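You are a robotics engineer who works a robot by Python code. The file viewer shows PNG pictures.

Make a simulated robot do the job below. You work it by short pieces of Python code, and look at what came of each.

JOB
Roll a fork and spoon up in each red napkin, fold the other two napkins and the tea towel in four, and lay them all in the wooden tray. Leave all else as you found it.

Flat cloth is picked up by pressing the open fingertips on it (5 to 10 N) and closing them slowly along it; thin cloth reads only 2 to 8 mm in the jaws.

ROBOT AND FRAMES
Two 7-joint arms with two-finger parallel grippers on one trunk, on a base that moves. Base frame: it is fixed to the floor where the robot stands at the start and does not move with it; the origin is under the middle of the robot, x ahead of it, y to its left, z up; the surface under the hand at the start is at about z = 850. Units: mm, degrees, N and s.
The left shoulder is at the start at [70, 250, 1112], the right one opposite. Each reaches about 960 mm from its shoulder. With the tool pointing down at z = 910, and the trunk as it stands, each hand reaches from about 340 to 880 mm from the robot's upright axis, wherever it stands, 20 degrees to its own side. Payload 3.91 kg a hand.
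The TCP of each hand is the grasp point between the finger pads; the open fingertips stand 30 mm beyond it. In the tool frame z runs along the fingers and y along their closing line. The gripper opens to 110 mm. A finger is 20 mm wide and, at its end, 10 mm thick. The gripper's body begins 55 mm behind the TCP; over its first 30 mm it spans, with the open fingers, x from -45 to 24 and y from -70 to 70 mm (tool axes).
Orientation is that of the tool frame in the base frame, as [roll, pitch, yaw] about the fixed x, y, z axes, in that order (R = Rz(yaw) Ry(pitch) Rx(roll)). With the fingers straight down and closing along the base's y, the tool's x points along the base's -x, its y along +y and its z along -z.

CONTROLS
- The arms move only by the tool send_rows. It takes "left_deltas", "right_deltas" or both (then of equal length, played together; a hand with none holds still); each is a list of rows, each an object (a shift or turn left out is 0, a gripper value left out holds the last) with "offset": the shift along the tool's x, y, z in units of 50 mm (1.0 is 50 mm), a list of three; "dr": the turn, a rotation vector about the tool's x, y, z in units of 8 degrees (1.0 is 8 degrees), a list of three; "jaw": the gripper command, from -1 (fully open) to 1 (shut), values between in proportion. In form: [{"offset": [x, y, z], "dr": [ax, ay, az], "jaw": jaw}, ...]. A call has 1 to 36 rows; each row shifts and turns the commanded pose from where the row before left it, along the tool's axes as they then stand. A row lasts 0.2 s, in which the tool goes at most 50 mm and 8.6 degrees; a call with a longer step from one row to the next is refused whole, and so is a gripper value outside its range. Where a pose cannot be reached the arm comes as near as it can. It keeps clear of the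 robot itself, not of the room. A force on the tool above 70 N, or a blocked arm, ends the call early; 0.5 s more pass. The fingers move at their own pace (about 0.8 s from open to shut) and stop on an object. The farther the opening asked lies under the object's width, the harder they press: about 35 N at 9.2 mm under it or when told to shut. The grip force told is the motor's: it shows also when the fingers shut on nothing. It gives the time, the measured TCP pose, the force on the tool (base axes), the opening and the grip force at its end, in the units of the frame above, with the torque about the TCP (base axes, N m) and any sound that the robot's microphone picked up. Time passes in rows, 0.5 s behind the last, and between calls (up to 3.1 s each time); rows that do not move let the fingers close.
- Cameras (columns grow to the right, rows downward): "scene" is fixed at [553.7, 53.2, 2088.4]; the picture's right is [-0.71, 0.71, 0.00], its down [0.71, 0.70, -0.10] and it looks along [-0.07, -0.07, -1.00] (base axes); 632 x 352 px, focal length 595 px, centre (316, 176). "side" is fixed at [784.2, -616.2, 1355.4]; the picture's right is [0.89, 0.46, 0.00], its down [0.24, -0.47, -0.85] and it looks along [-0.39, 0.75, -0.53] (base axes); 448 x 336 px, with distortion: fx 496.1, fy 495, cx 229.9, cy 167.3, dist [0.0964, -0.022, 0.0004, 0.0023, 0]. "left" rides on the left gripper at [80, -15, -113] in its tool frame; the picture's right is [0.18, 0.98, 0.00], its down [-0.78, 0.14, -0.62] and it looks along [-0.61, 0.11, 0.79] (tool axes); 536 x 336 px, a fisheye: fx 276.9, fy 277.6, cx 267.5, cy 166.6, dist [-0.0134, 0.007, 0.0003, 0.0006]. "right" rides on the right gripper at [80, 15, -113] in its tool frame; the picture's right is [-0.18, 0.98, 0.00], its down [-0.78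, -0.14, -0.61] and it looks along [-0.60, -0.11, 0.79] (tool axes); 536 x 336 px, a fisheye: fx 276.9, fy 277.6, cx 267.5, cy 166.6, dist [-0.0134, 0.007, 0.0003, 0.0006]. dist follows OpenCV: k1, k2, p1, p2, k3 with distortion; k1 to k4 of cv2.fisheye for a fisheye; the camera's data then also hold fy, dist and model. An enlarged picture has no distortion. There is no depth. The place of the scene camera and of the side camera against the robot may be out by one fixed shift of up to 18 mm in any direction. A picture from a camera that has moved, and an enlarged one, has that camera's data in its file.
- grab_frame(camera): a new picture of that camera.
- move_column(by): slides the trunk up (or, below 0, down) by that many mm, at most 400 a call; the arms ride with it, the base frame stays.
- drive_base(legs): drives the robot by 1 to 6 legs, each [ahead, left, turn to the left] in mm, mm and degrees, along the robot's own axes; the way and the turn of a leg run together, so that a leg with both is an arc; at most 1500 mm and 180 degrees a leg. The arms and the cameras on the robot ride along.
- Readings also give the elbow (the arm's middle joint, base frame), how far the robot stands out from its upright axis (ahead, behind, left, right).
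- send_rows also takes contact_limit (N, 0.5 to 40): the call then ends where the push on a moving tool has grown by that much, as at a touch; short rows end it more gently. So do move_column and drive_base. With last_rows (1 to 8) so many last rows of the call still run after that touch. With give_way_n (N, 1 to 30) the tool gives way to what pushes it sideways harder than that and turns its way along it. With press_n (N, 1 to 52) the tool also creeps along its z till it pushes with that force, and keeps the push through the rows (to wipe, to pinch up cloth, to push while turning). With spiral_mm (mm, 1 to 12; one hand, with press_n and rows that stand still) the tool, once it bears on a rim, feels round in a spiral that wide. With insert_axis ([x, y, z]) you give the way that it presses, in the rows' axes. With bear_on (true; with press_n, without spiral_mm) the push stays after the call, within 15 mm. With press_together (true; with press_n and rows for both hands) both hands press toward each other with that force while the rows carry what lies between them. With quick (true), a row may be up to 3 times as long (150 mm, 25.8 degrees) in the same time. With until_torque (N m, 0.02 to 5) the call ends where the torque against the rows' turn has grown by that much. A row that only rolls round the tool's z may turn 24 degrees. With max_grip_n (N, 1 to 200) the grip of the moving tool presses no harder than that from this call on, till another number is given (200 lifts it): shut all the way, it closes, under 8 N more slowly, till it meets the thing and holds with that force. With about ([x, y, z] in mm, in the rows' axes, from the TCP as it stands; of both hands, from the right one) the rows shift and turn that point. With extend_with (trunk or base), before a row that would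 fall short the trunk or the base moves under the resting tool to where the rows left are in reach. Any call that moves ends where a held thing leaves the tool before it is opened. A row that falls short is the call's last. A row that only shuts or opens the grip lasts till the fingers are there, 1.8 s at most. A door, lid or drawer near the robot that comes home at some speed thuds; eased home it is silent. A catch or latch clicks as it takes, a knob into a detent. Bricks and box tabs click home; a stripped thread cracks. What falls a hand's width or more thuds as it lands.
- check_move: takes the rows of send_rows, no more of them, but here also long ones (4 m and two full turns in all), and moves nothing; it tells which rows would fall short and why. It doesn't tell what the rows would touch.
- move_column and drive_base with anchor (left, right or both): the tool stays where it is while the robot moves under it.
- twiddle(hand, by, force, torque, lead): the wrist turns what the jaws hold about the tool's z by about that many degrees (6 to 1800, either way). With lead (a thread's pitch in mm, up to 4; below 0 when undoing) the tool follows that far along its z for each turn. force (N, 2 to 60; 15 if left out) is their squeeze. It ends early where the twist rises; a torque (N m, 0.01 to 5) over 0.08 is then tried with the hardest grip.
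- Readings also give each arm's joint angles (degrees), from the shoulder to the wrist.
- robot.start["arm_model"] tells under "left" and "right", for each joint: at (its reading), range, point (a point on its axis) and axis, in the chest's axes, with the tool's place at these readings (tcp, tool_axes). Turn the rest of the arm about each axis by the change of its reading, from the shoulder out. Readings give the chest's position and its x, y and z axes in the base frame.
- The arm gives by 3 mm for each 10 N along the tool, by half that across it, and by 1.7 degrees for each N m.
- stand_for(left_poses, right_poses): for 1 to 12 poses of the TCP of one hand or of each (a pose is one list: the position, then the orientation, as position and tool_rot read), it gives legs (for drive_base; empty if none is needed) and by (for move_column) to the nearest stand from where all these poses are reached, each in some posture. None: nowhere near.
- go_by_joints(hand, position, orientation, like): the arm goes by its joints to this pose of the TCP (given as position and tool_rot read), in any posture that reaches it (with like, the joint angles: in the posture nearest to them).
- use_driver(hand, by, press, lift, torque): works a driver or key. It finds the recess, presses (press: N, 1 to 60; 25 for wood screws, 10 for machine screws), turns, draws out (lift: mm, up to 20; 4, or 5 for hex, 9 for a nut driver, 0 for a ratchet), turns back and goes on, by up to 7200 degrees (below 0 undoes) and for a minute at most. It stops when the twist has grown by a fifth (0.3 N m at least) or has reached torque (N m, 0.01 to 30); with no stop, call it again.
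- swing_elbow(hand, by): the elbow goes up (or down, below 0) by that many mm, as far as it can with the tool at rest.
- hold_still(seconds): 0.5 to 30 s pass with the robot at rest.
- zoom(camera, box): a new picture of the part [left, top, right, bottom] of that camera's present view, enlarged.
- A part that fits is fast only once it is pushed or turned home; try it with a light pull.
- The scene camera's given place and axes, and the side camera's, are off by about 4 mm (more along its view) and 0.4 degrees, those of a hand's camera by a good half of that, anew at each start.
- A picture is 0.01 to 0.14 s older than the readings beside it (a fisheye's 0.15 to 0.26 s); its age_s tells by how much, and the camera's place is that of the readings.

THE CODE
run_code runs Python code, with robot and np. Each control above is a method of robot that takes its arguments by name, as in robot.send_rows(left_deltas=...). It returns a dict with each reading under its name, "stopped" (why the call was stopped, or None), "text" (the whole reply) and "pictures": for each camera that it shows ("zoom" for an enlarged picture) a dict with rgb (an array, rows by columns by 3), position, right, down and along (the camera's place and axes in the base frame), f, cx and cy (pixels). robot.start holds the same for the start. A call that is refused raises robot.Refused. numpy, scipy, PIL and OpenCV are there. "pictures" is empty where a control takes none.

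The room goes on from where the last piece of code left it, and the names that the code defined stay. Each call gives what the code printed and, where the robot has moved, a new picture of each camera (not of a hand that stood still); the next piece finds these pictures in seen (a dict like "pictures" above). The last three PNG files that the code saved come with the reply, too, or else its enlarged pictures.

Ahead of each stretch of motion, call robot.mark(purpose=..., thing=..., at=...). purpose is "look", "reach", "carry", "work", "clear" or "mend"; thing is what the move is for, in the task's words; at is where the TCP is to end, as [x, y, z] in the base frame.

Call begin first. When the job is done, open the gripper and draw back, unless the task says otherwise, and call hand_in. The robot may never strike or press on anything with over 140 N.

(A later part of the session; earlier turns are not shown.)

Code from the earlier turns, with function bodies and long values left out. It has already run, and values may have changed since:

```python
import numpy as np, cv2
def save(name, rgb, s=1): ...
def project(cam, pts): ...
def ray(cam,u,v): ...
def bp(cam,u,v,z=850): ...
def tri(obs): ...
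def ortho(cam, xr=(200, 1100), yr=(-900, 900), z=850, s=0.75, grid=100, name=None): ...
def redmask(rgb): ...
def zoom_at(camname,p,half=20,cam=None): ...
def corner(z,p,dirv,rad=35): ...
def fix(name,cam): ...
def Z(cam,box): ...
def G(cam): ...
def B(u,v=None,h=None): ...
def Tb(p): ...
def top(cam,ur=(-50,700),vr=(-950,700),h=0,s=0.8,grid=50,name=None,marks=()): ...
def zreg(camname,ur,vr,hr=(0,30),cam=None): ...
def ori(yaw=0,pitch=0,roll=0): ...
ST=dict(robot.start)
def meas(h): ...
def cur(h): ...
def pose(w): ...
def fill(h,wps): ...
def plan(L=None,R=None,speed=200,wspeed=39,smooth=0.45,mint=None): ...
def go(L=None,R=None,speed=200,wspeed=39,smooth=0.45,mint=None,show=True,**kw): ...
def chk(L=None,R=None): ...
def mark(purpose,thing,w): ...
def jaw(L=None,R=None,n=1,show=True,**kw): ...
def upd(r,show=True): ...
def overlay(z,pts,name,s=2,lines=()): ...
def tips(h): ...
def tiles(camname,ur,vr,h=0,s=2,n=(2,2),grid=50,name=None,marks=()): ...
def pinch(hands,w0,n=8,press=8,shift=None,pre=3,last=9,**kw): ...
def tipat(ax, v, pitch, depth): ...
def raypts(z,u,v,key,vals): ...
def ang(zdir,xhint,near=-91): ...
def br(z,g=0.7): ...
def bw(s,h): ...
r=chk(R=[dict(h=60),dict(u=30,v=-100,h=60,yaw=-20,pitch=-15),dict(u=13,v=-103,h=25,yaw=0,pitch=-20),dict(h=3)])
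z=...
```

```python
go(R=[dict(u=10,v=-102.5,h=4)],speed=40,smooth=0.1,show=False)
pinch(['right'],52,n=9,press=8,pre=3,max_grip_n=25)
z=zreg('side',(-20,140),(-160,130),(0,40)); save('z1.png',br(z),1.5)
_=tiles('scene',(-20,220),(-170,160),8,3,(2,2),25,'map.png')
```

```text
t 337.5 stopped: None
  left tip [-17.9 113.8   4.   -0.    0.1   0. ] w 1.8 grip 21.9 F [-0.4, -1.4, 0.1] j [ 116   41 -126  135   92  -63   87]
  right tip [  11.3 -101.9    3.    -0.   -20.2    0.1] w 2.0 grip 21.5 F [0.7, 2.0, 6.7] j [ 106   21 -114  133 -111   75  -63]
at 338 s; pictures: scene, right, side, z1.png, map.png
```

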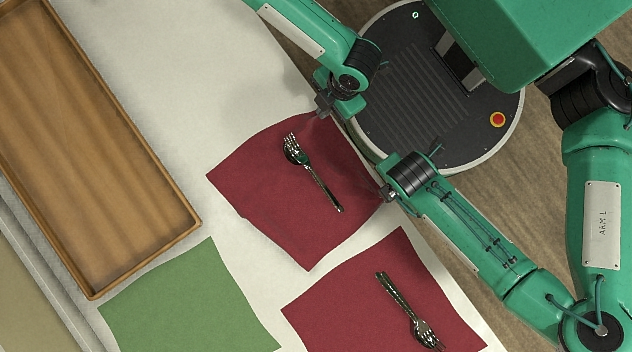

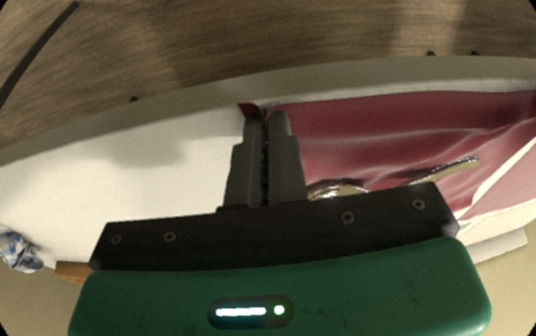

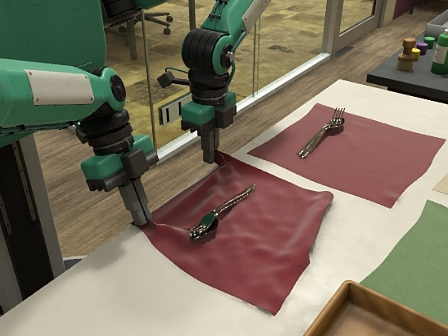

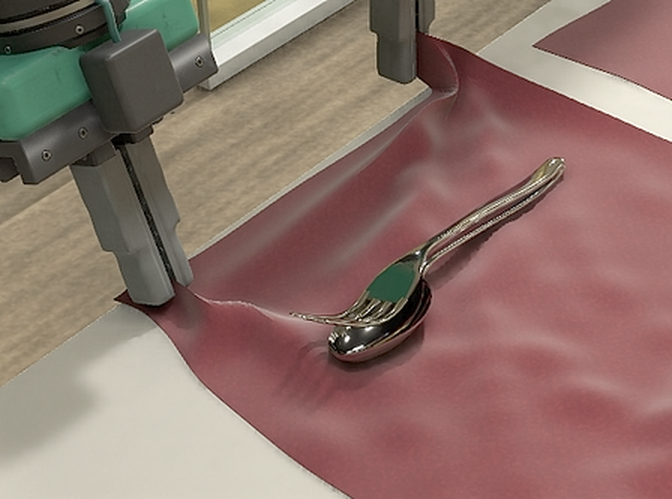

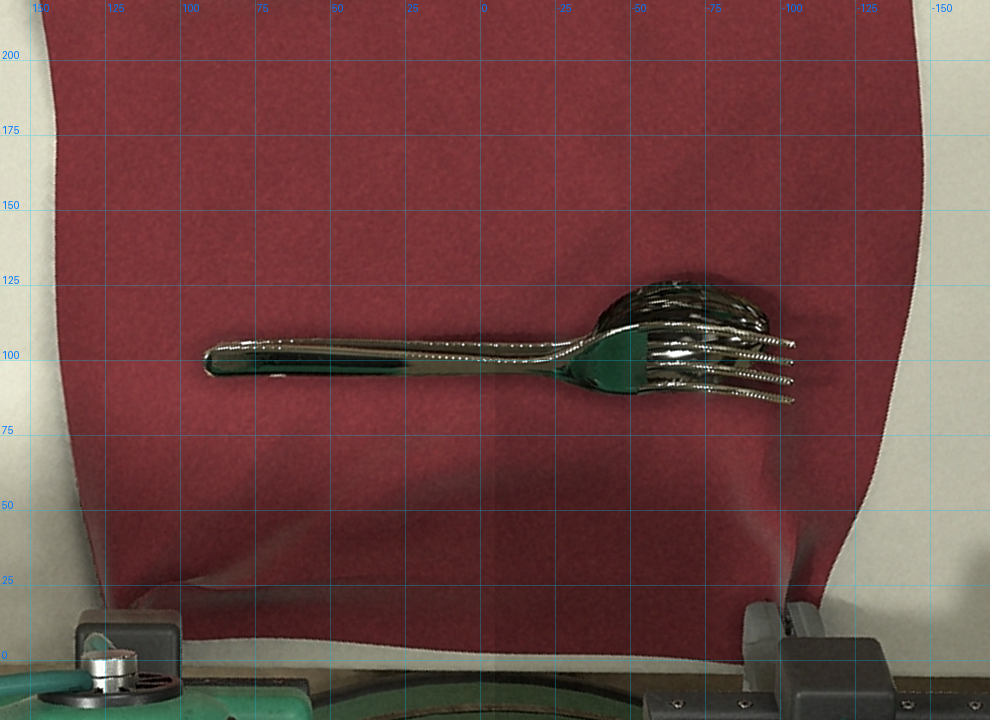

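```python
def tipfrom(E,p,up=0):
    a=np.radians(p); return dict(u=E[0]-10*np.cos(a)-up*np.sin(a),h=E[1]+10*np.sin(a)-up*np.cos(a),pitch=p)
Rw=[dict(tipfrom(E,p),v=v) for E,p,v in [((30,30),-12,-103),((52,52),4,-106),((82,61),22,-110),((110,56),37,-113),((131,30),45,-114)]]
Lw=[dict(tipfrom(E,p,27),v=v) for E,p,v in [((8,52),4,109),((36,79),13,106),((80,93),25,102),((132,72),38,99),((170,21),45,98)]]
r=chk(L=Lw,R=Rw)
if 'every row' in r['text']:
    mark('work','right red napkin',(124,-114,37,0,45,0))
    go(L=Lw,R=Rw,speed=110)
    z=zreg('side',(40,220),(-160,130),(0,50)); save('z1.png',br(z),1.8)
    _=tiles('scene',(20,300),(-170,160),8,3,(2,2),25,'map.png')
```

```text
every row is in reach
rows 14
t 340.6 stopped: None
  left tip [144.6  97.6  11.    0.2  45.1  -0.1] w 2.0 grip 22.0 F [-1.0, -1.9, 3.3] j [  98   21 -119   71  136 -102   41]
  right tip [ 123.9 -115.    34.1   -0.1   45.2    0.3] w 2.0 grip 21.4 F [-1.4, 1.6, 1.3] j [  91   17 -103   72  -48  104 -124]
at 341 s; pictures: scene, right, left, side, z1.png, map.png
```

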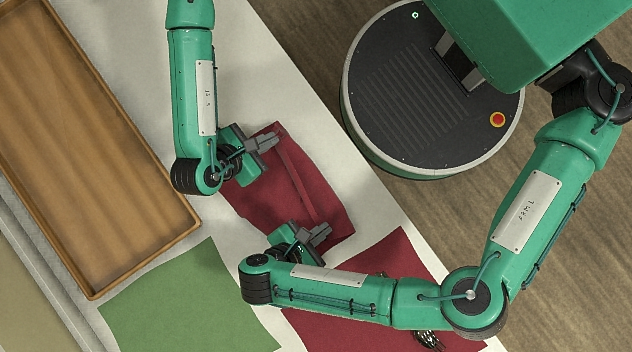

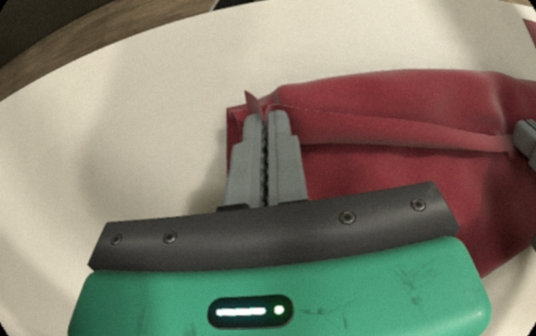

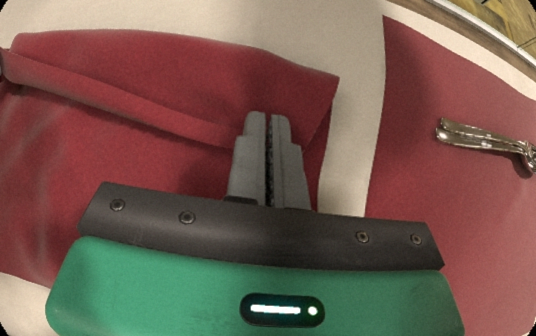

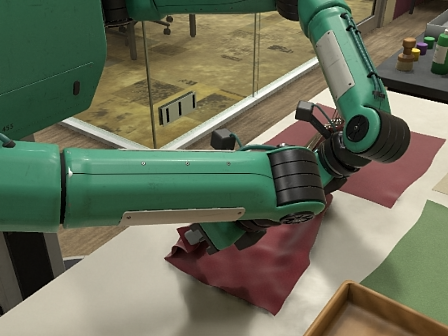

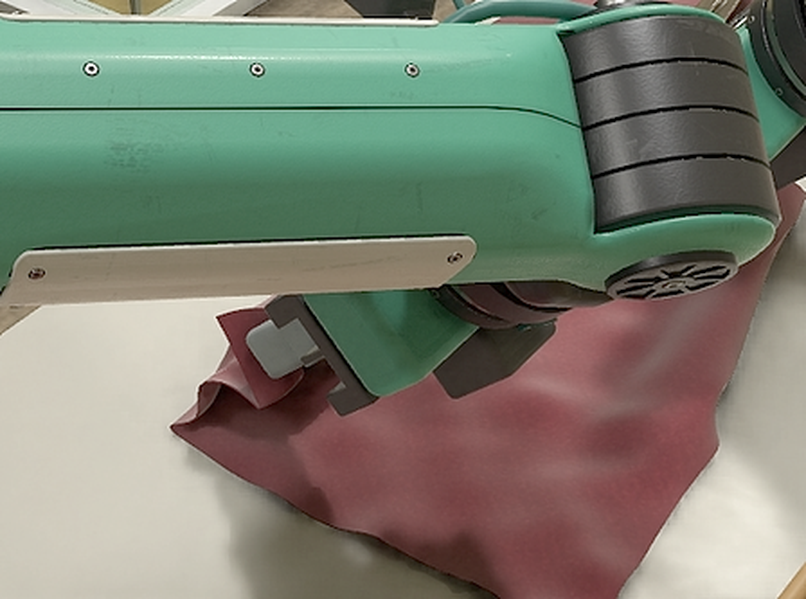

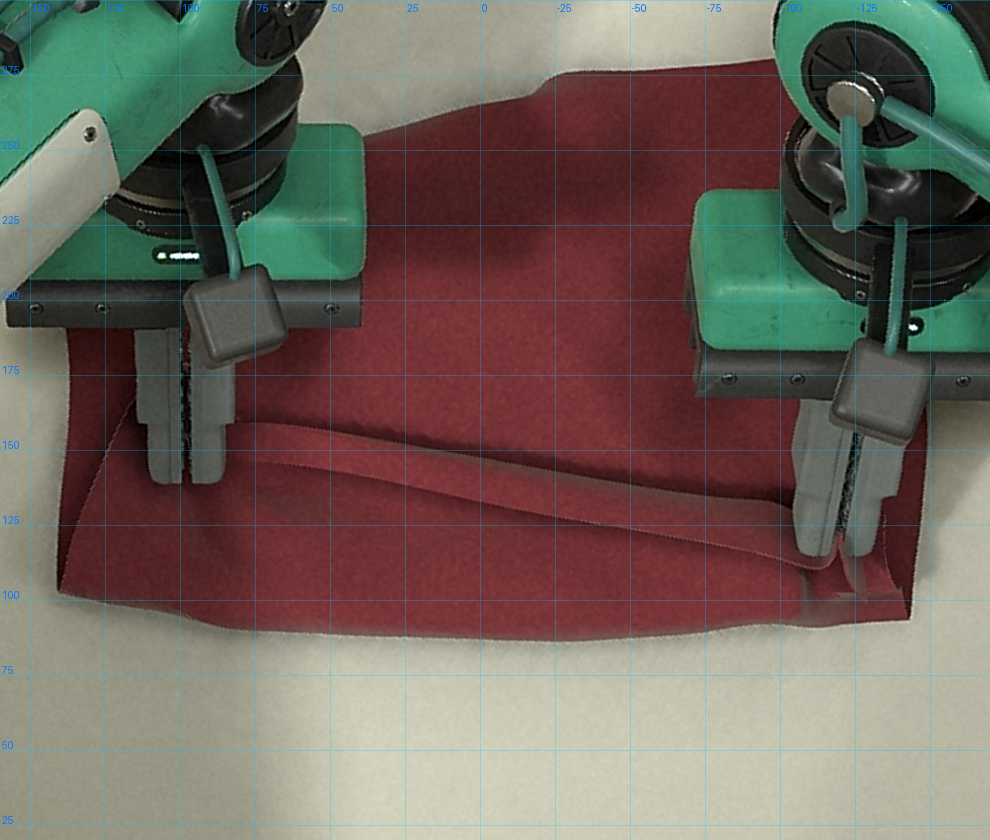

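```python
mark('clear','right red napkin',(165,-130,70,0,40,0))
go(L=[dict(w=24),dict(u=185,h=48,v=105,pitch=40,w=30)],R=[dict(w=44,v=-128,du=3),dict(u=168,h=70,v=-130,pitch=40,w=40)],speed=110,mint=[0.6,0.3],smooth=0.25,show=False)
mark('reach','right red napkin',(261,-119,0,-91,0,0))
go(L=[dict(u=205,v=120,h=60,yaw=-50,pitch=15,w=37),dict(u=212,v=127,h=35,yaw=-86,pitch=0,roll=0)],R=[dict(u=235,v=-122,h=70,yaw=-50,pitch=15,w=37),dict(u=261,v=-119,h=35,yaw=-87,pitch=0,roll=0)],speed=150)
z=zreg('side',(60,300),(-160,150),(0,40)); save('z1.png',br(z),1.8)
_=tiles('scene',(20,300),(-170,160),8,3,(2,2),25,'map.png')
a=top(G('left'),(120,270),(60,200),0,4,25,marks=tips('left')); b=top(G('right'),(170,320),(-180,-40),0,4,25,marks=tips('right')); save('t.png',np.hstack([a,b]))
```

```text
rows 15
t 346.7 stopped: None
  left tip [212.4 127.1  35.6 -86.   -0.1  -0.1] w 35.5 grip 0.1 F [-0.3, 0.2, 0.1] j [ 104   36 -110   94  100  -77  -31]
  right tip [ 260.  -117.7   35.   -87.1   -0.    -0.1] w 37.1 grip 0.1 F [-0.9, -0.1, 0.3] j [ 108   16 -119   78  -68   71  -38]
at 347 s; pictures: scene, right, left, side, z1.png, map.png, t.png
```

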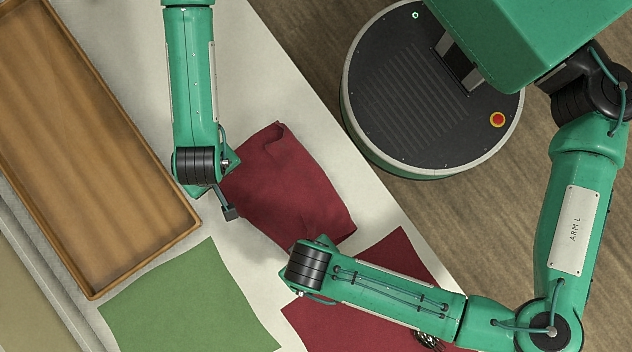

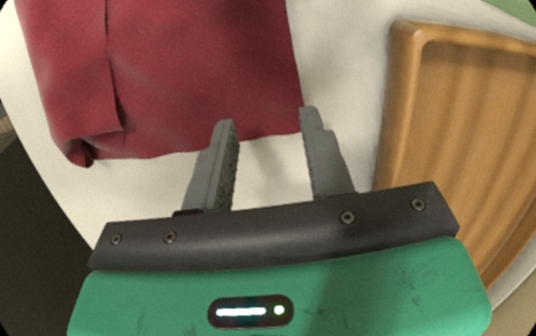

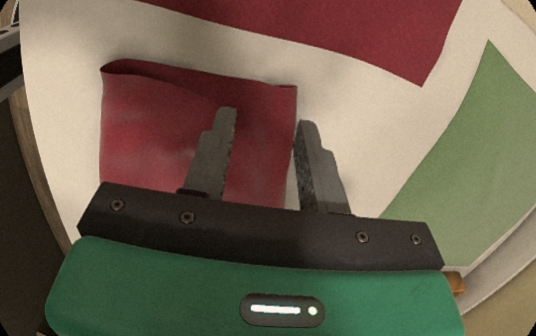

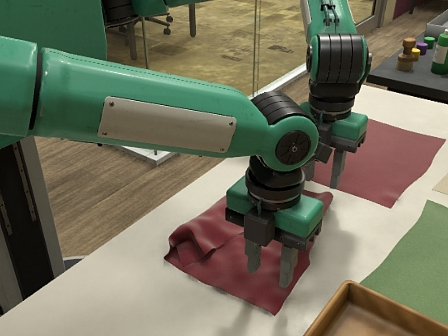

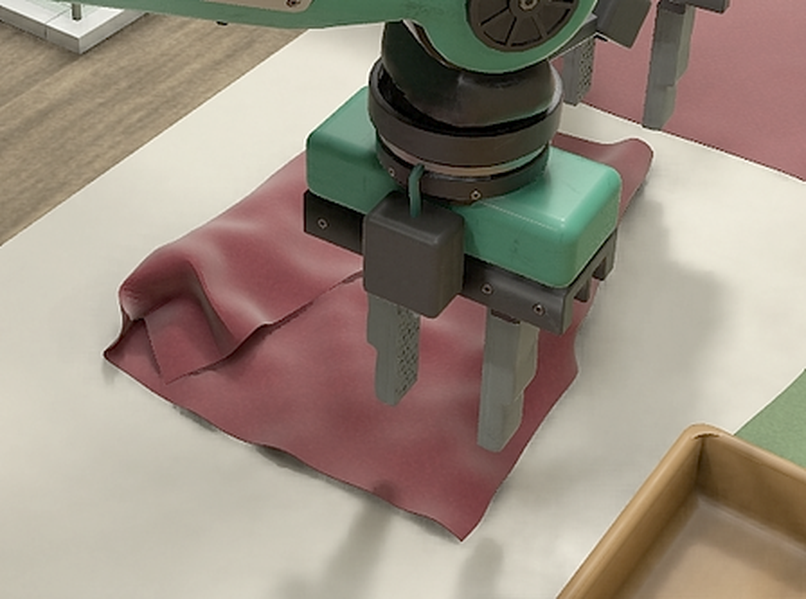

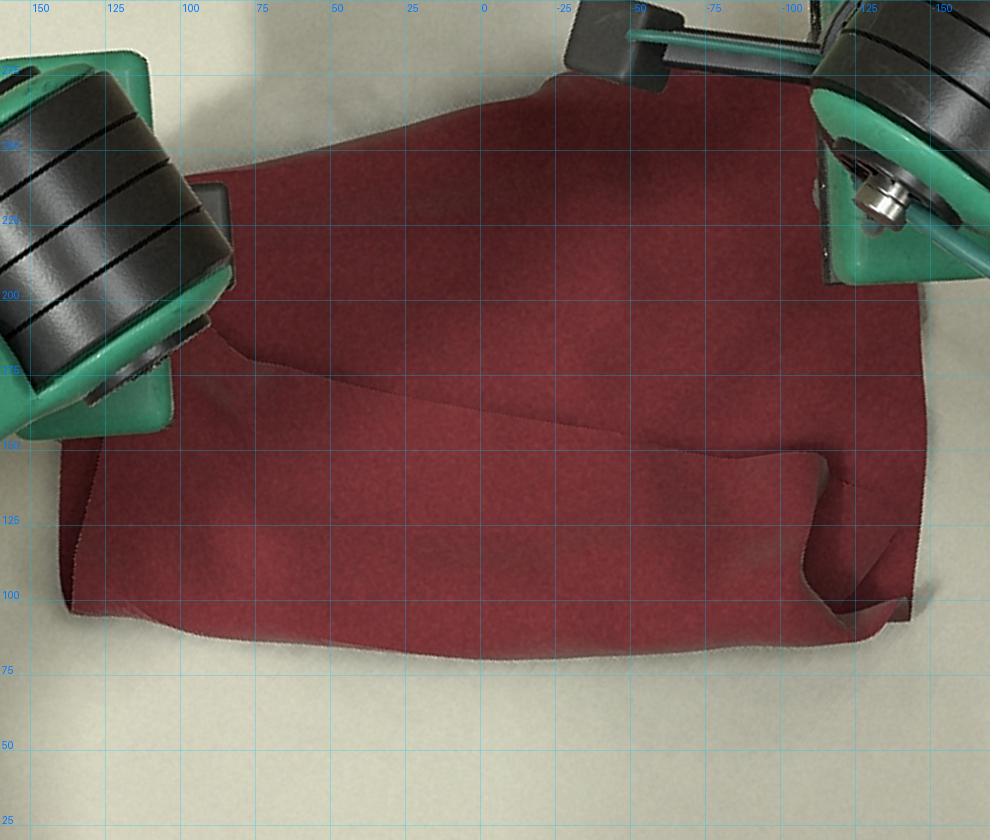

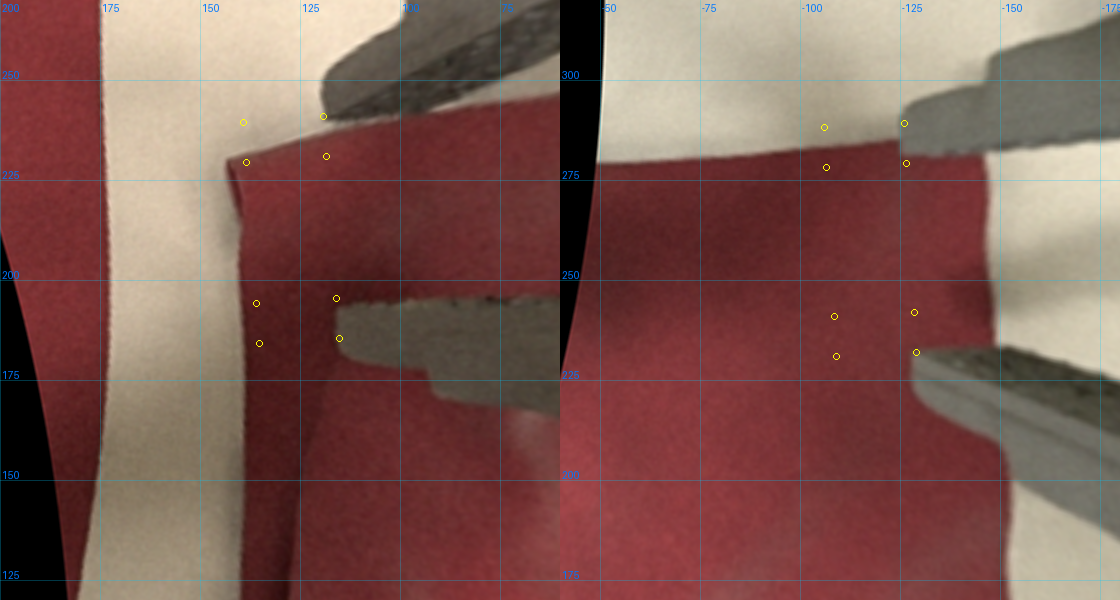

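```python
Rw=[dict(u=u,h=h,pitch=p,v=-124) for u,h,p in [(228,40,-3),(188,80,-10),(132,96,-18),(82,76,-26),(54,38,-32),(50,12,-35)]]
Lw=[dict(u=u,h=h,pitch=p,v=126) for u,h,p in [(185,30,-3),(155,62,-10),(112,76,-18),(74,60,-26),(50,30,-32),(46,12,-35)]]
chk(L=[dict(yaw=-90)]+Lw,R=[dict(yaw=-90)]+Rw)
go(L=[dict(u=210,v=125,h=5,yaw=-84,w=37)],R=[dict(u=260,v=-123,h=2,yaw=-87,w=37)],speed=70,smooth=0.25,show=False)
pinch(['left','right'],37,n=7,press=8,pre=3,shift={'left':(-14,0),'right':(-14,0)},max_grip_n=25)
```

```text
every row is in reach
t 350.9 stopped: None
  left tip [196.  124.4  -0.4 -83.8  -0.2  -0.3] w 2.1 grip 21.7 F [-0.1, -0.5, 6.4] j [ 101   36 -111   97   97  -74  -26]
  right tip [ 247.  -122.5   -1.   -87.    -0.4    0.3] w 2.0 grip 22.1 F [0.5, 0.2, 7.5] j [ 106   17 -121   82  -70   67  -36]
at 351 s; pictures: scene, right, left, side
```

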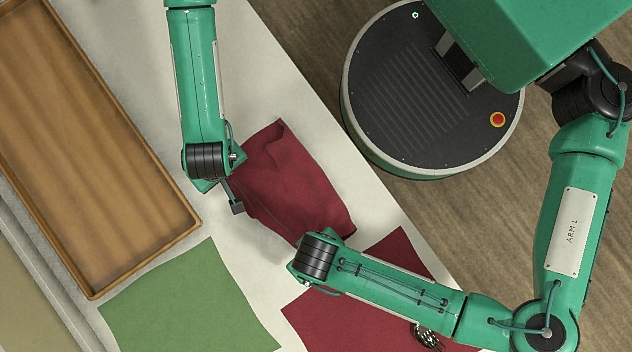

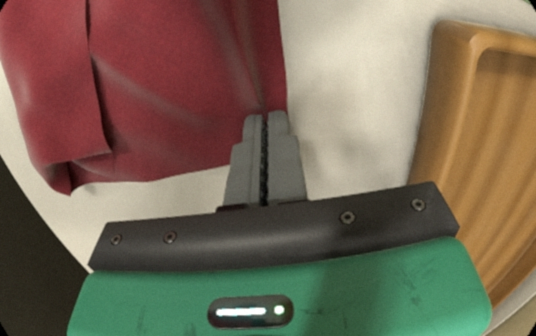

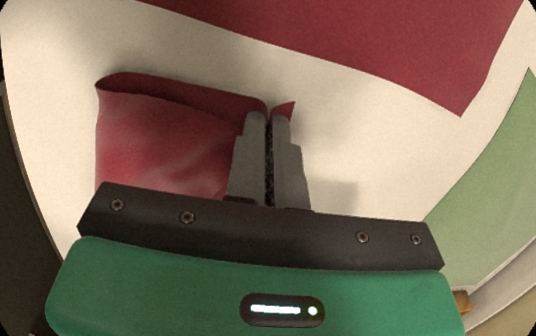

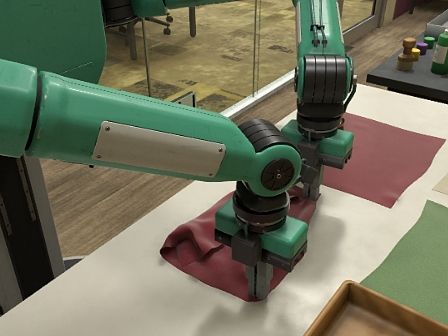

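```python
Rw=[dict(u=u,h=h,pitch=p,v=-124,yaw=-89) for u,h,p in [(230,40,-3),(190,82,-10),(132,98,-18),(82,78,-26),(54,38,-32),(50,12,-35)]]
Lw=[dict(u=u,h=h,pitch=p,v=125,yaw=-88) for u,h,p in [(186,30,-3),(156,64,-10),(112,78,-18),(74,62,-26),(50,30,-32),(46,12,-35)]]
mark('work','right red napkin',(50,-124,12,-89,-35,0))
go(L=Lw,R=Rw,speed=120)
z=zreg('side',(20,180),(-160,150),(0,40)); save('z1.png',br(z),1.8)
_=tiles('scene',(-20,220),(-170,160),12,3,(2,2),25,'map.png')
```

```text
rows 16
t 354.6 stopped: None
  left tip [ 45.5 125.5   8.4 -88.3 -34.8  -0.2] w 2.1 grip 21.6 F [-0.4, -0.3, 1.5] j [ 101   47 -119  144   42  -79   18]
  right tip [  49.6 -124.3    9.3  -88.6  -34.3    0.3] w 2.0 grip 21.4 F [0.6, 0.1, 0.3] j [ 119   14 -130  136 -126   67   41]
at 355 s; pictures: scene, right, left, side, z1.png, map.png
```

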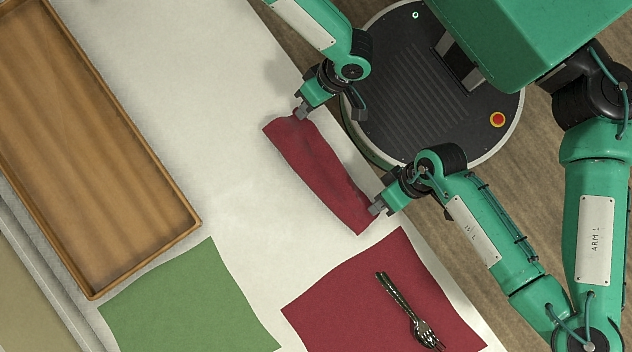

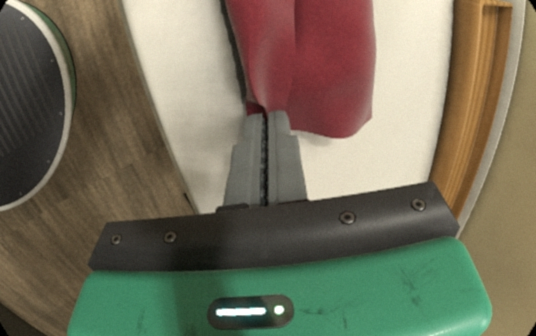

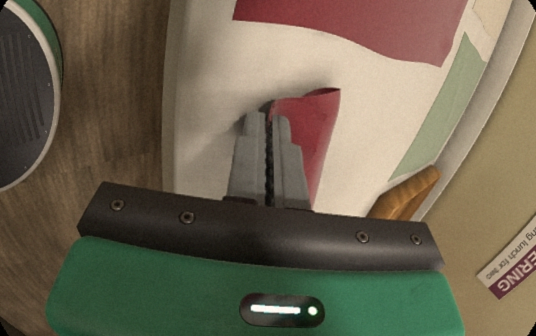

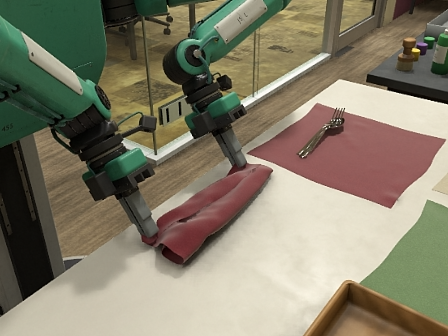

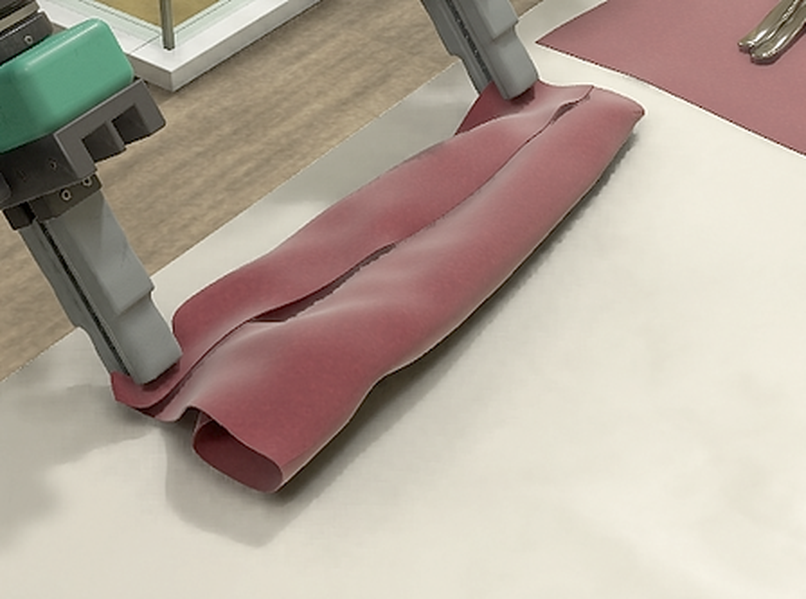

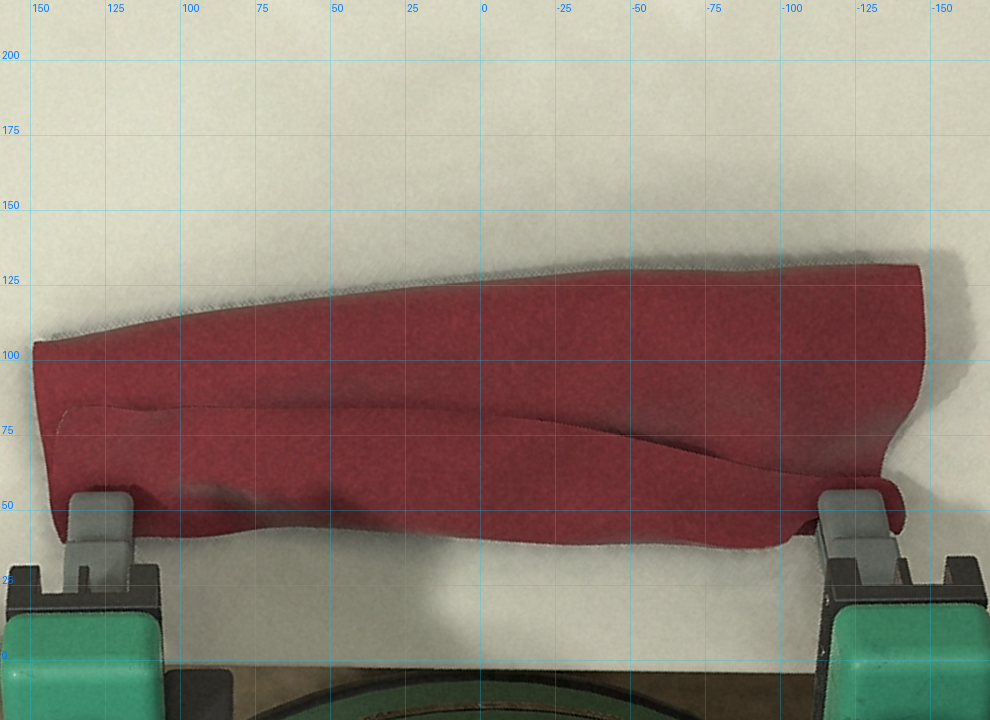

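```python
mark('clear','right red napkin',(36,-124,40,-89,-30,0))
go(L=[dict(w=16,h=12,du=-2),dict(u=32,h=42,pitch=-30,w=24)],R=[dict(w=16,h=13,du=-2),dict(u=36,h=44,pitch=-30,w=26)],speed=110,mint=[0.5,0.3],smooth=0.25,show=False)
mark('reach','right red napkin',(104,-129,0,-89,0,0))
go(L=[dict(u=70,h=58,pitch=-12,w=44),dict(u=95,h=42,v=124,pitch=0,yaw=-84,w=50)],R=[dict(u=78,h=62,pitch=-12,w=60),dict(u=104,h=45,v=-129,pitch=0,yaw=-89,w=70)],speed=130)
z=zreg('side',(20,180),(-160,150),(0,40)); save('z1.png',br(z),1.8)
_=tiles('scene',(-20,220),(-170,160),12,3,(2,2),25,'map.png')
a=top(G('left'),(10,160),(60,200),3,4,25,marks=tips('left')); b=top(G('right'),(10,160),(-180,-40),6,4,25,marks=tips('right')); save('t.png',np.hstack([a,b]))
```

```text
rows 7
t 357.9 stopped: None
  left tip [ 94.  124.1  42.2 -83.9  -0.2  -0.2] w 49.8 grip 0.0 F [-0.4, 0.0, 0.3] j [ 108   43 -112  117   97  -76  -14]
  right tip [ 104.6 -129.2   45.9  -89.1    0.     0.3] w 68.4 grip 0.1 F [-0.8, -0.1, 0.3] j [ 118   23 -123  110  -70   62  -16]
at 358 s; pictures: scene, right, left, side, z1.png, map.png, t.png
```

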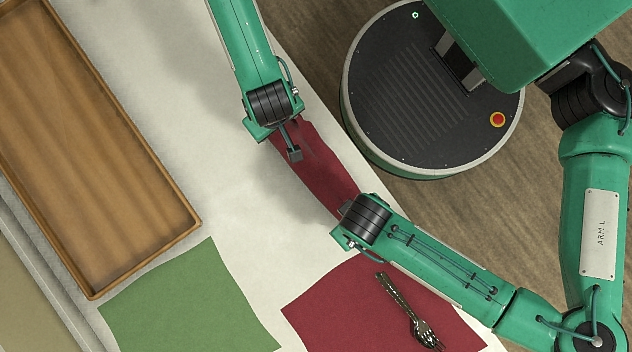

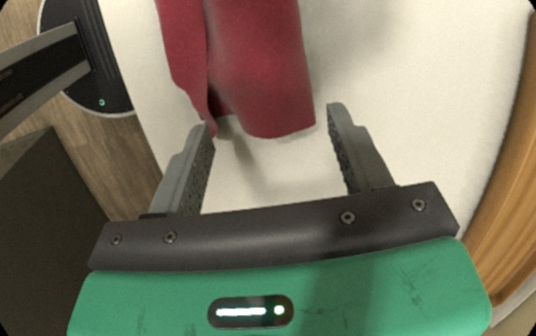

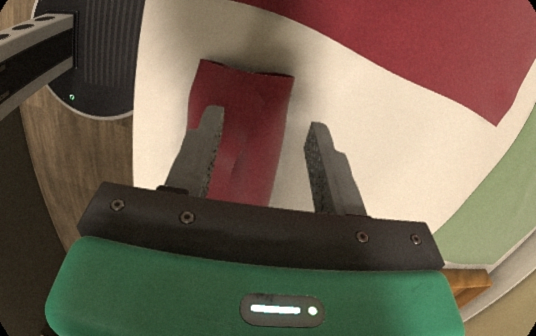

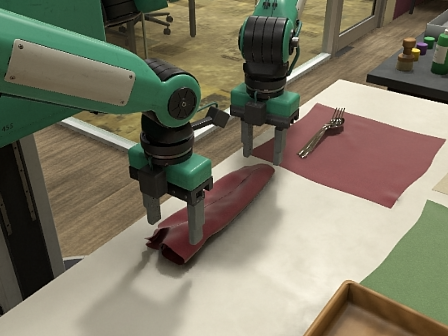

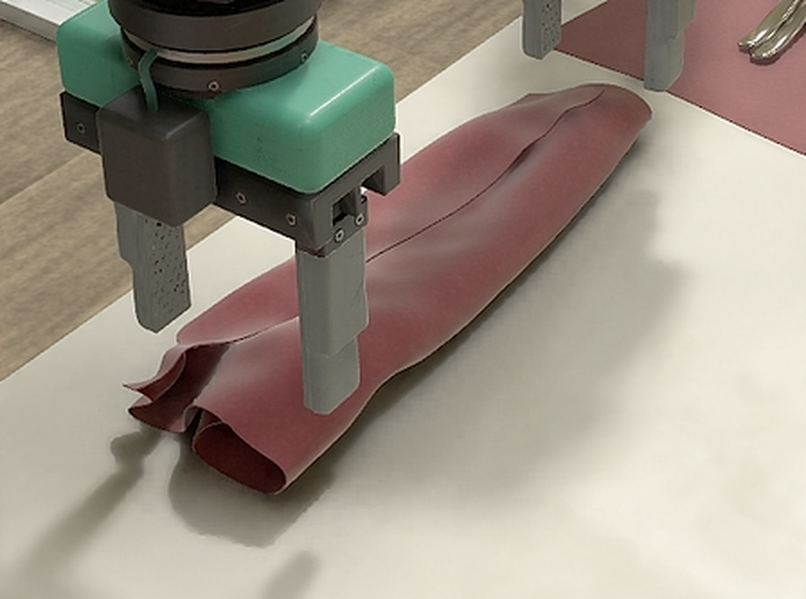

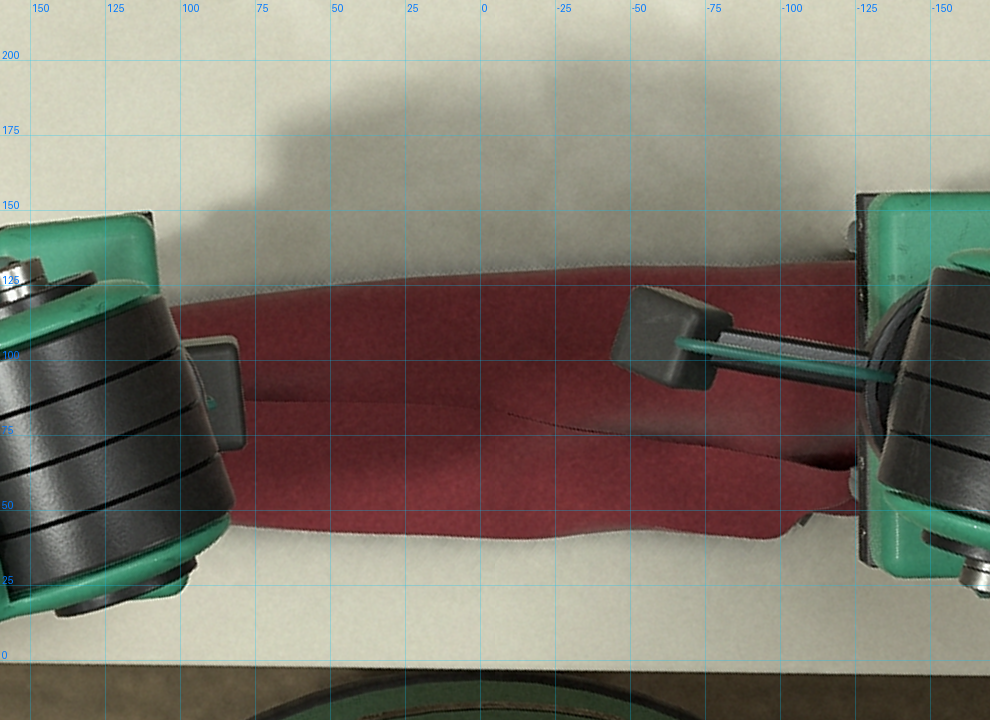

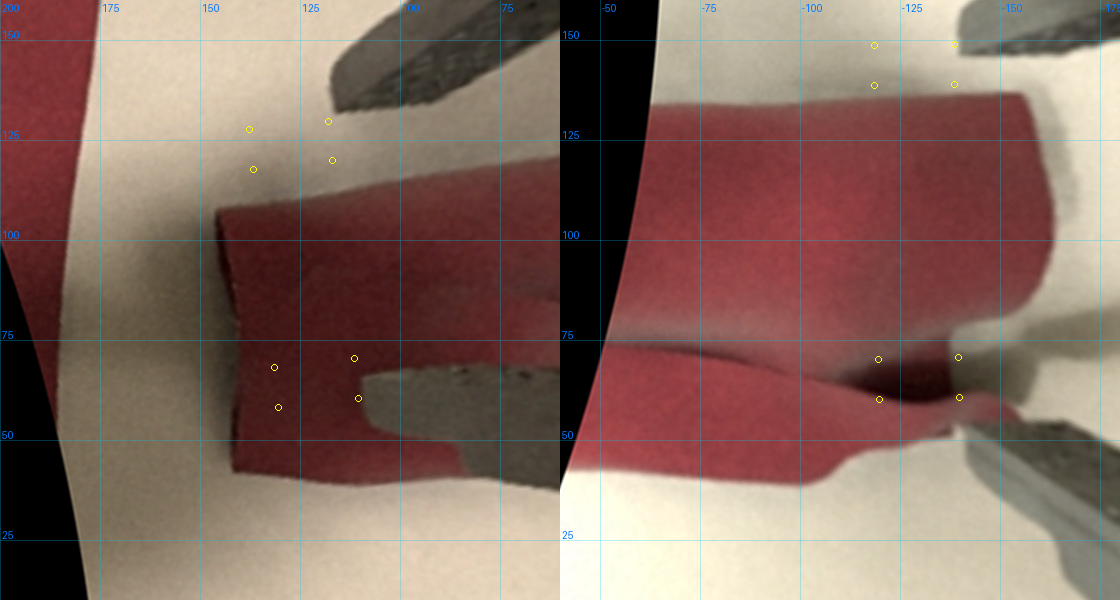

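```python
go(L=[dict(u=96,v=124,h=3,w=48)],R=[dict(u=106.5,v=-129,h=1,w=72)],speed=70,smooth=0.25,show=False)
pinch(['left','right'],{'left':48,'right':72},n=7,press=5,pre=2,last=14,max_grip_n=25)
z=zreg('side',(20,180),(-160,150),(0,40)); save('z1.png',br(z),1.8)
_=tiles('scene',(-20,220),(-170,160),12,3,(2,2),25,'map.png')
```

```text
t 369.6 stopped: None
  left tip [ 97.9 123.7   2.8 -83.8  -0.2  -0.4] w 11.4 grip 20.1 F [0.5, -0.4, 5.4] j [ 104   43 -113  116   93  -73  -13]
  right tip [ 105.9 -129.     0.3  -89.1    0.2    0.3] w 3.2 grip 21.1 F [-1.3, 0.9, 4.3] j [ 114   22 -126  110  -75   59  -14]
at 370 s; pictures: scene, right, left, side, z1.png, map.png
```

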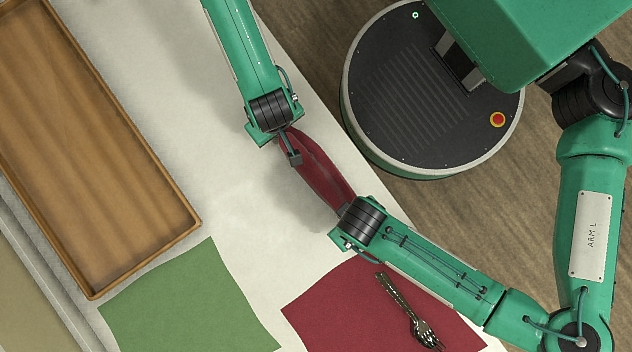

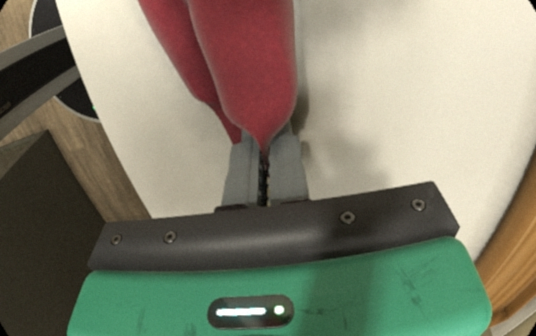

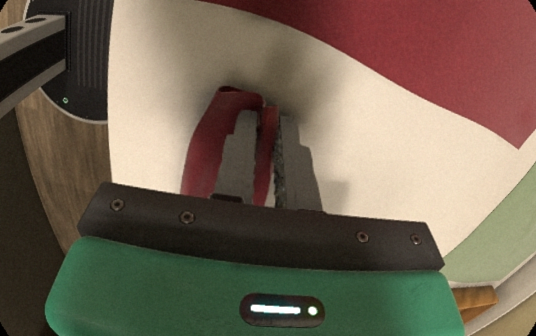

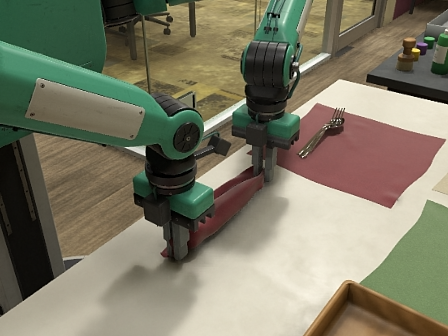

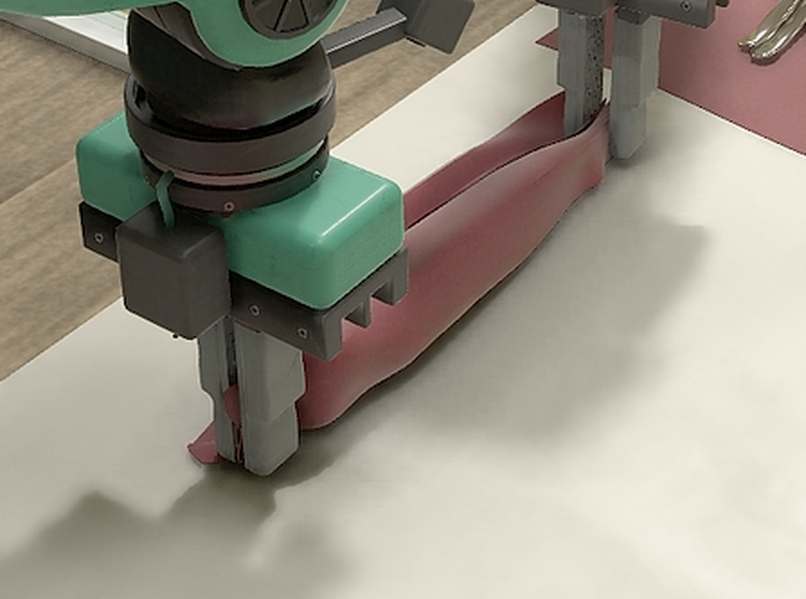

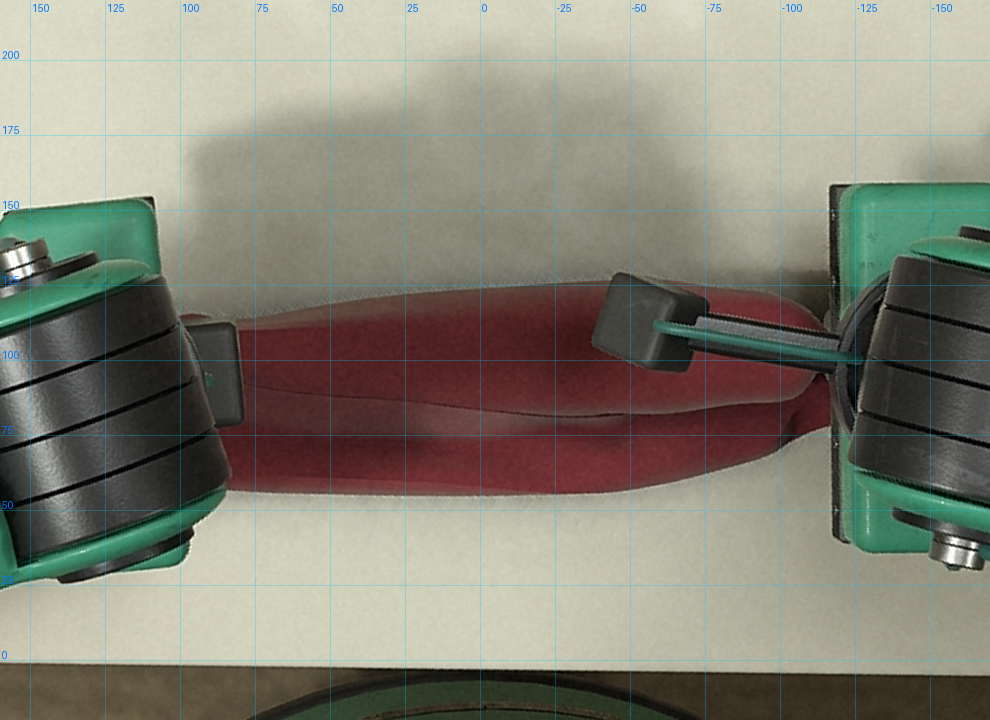

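```python
z=Z('left',(190,70,350,220)); save('z.png',br(z,0.6),1.5)
z=zreg('side',(60,130),(50,150),(0,40)); save('z1.png',br(z),1.8)
z=Z('right',(120,0,360,200)); save('z2.png',br(z,0.8),1.3)
```

```text
at 370 s; pictures: z.png, z1.png, z2.png
```

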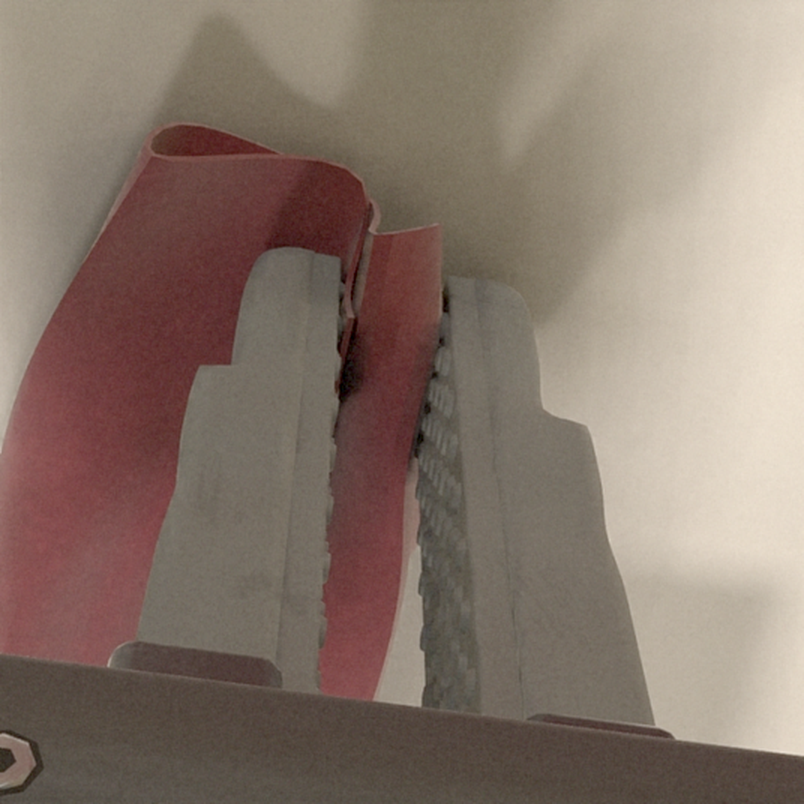

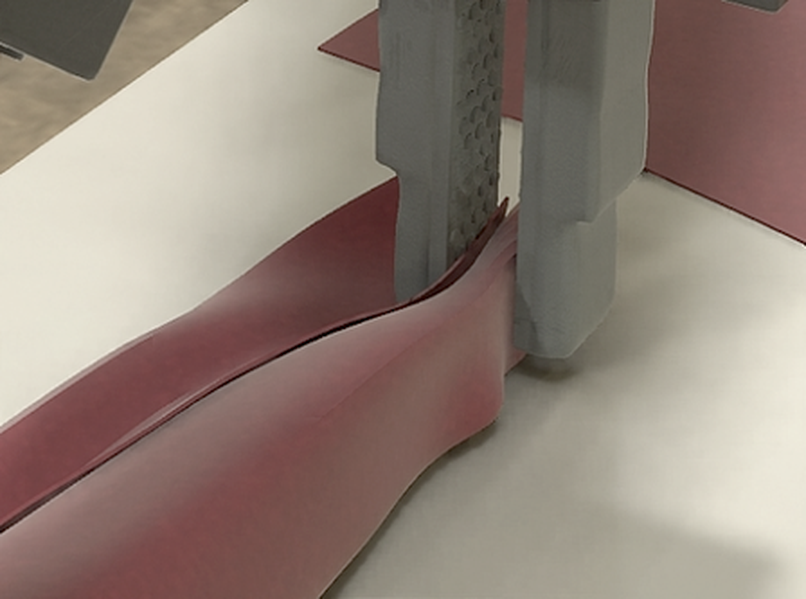

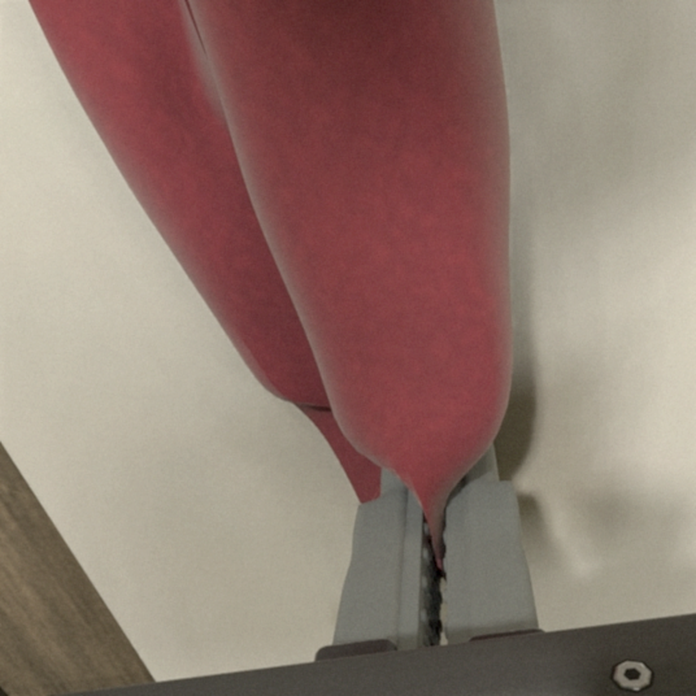

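```python
mark('work','right red napkin',(160,-130,45,-89,-35,0))
go(L=[dict(u=108,h=25,v=125,pitch=-8),dict(u=152,h=46,pitch=-35,yaw=-87)],R=[dict(u=116,h=25,v=-130,pitch=-8),dict(u=158,h=46,pitch=-35)],speed=90)
z=zreg('side',(80,200),(-160,150),(0,70)); save('z1.png',br(z),1.8)
```

```text
rows 8
t 371.5 stopped: None
  left tip [151.5 124.8  43.  -87.2 -34.9  -0.5] w 9.4 grip 20.9 F [-0.3, -0.4, 0.8] j [ 106   46 -115  129   53  -70    5]
  right tip [ 158.1 -130.1   44.3  -89.5  -35.1    0.3] w 3.2 grip 21.2 F [0.4, 1.0, -0.8] j [ 120   21 -128  122 -119   60   21]
at 372 s; pictures: scene, right, left, side, z1.png
```

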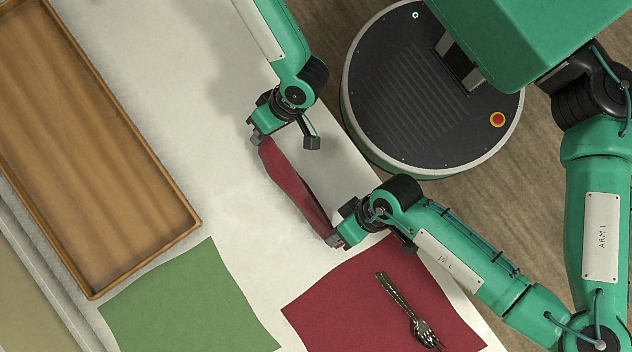

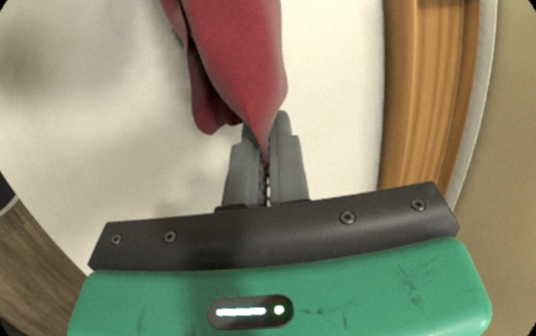

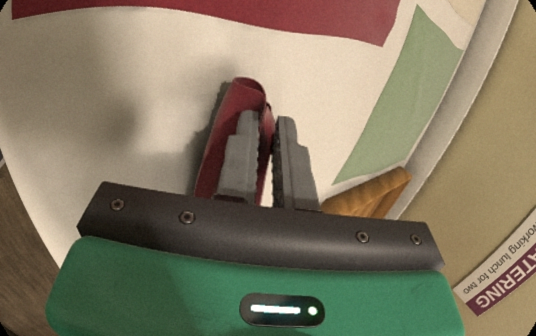

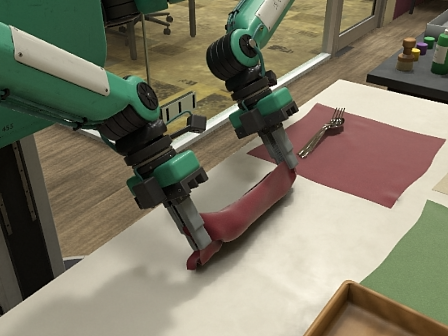

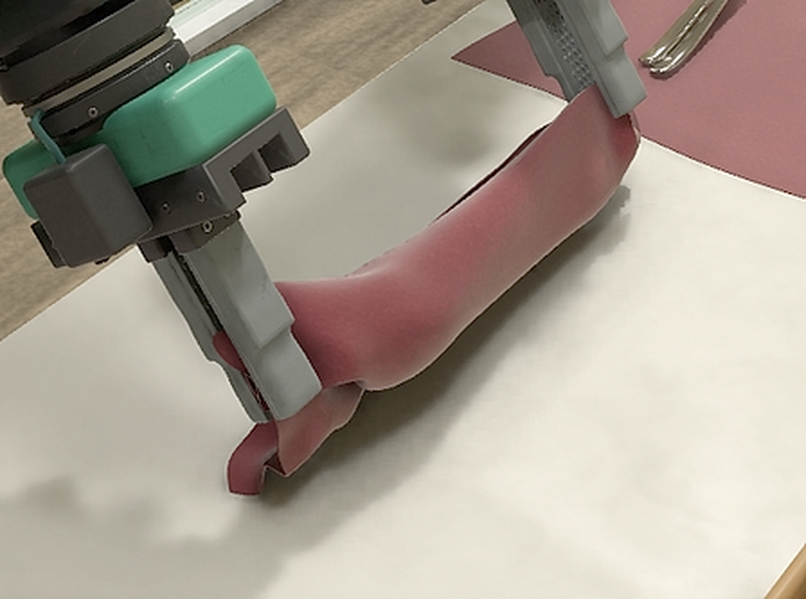

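```python
go(L=[dict(u=135,h=30),dict(u=105,h=16,pitch=-30),dict(u=76,h=9,pitch=-5,yaw=-86)],R=[dict(u=140,h=32),dict(u=110,h=17,pitch=-30),dict(u=81,h=8,pitch=-5)],speed=85)
z=zreg('side',(20,180),(-160,150),(0,40)); save('z1.png',br(z),1.8)
_=tiles('scene',(-20,220),(-170,160),12,3,(2,2),25,'map.png')
```

```text
rows 9
t 373.9 stopped: None
  left tip [ 75.7 125.1  10.2 -85.9  -4.9  -0.2] w 9.4 grip 20.7 F [-0.5, -0.4, 1.8] j [ 106   45 -114  123   88  -72   -9]
  right tip [  80.6 -130.     8.4  -89.4   -4.9    0.3] w 3.2 grip 21.9 F [-0.2, 0.5, 0.3] j [ 116   23 -124  118  -84   59   -4]
at 374 s; pictures: scene, right, left, side, z1.png, map.png
```

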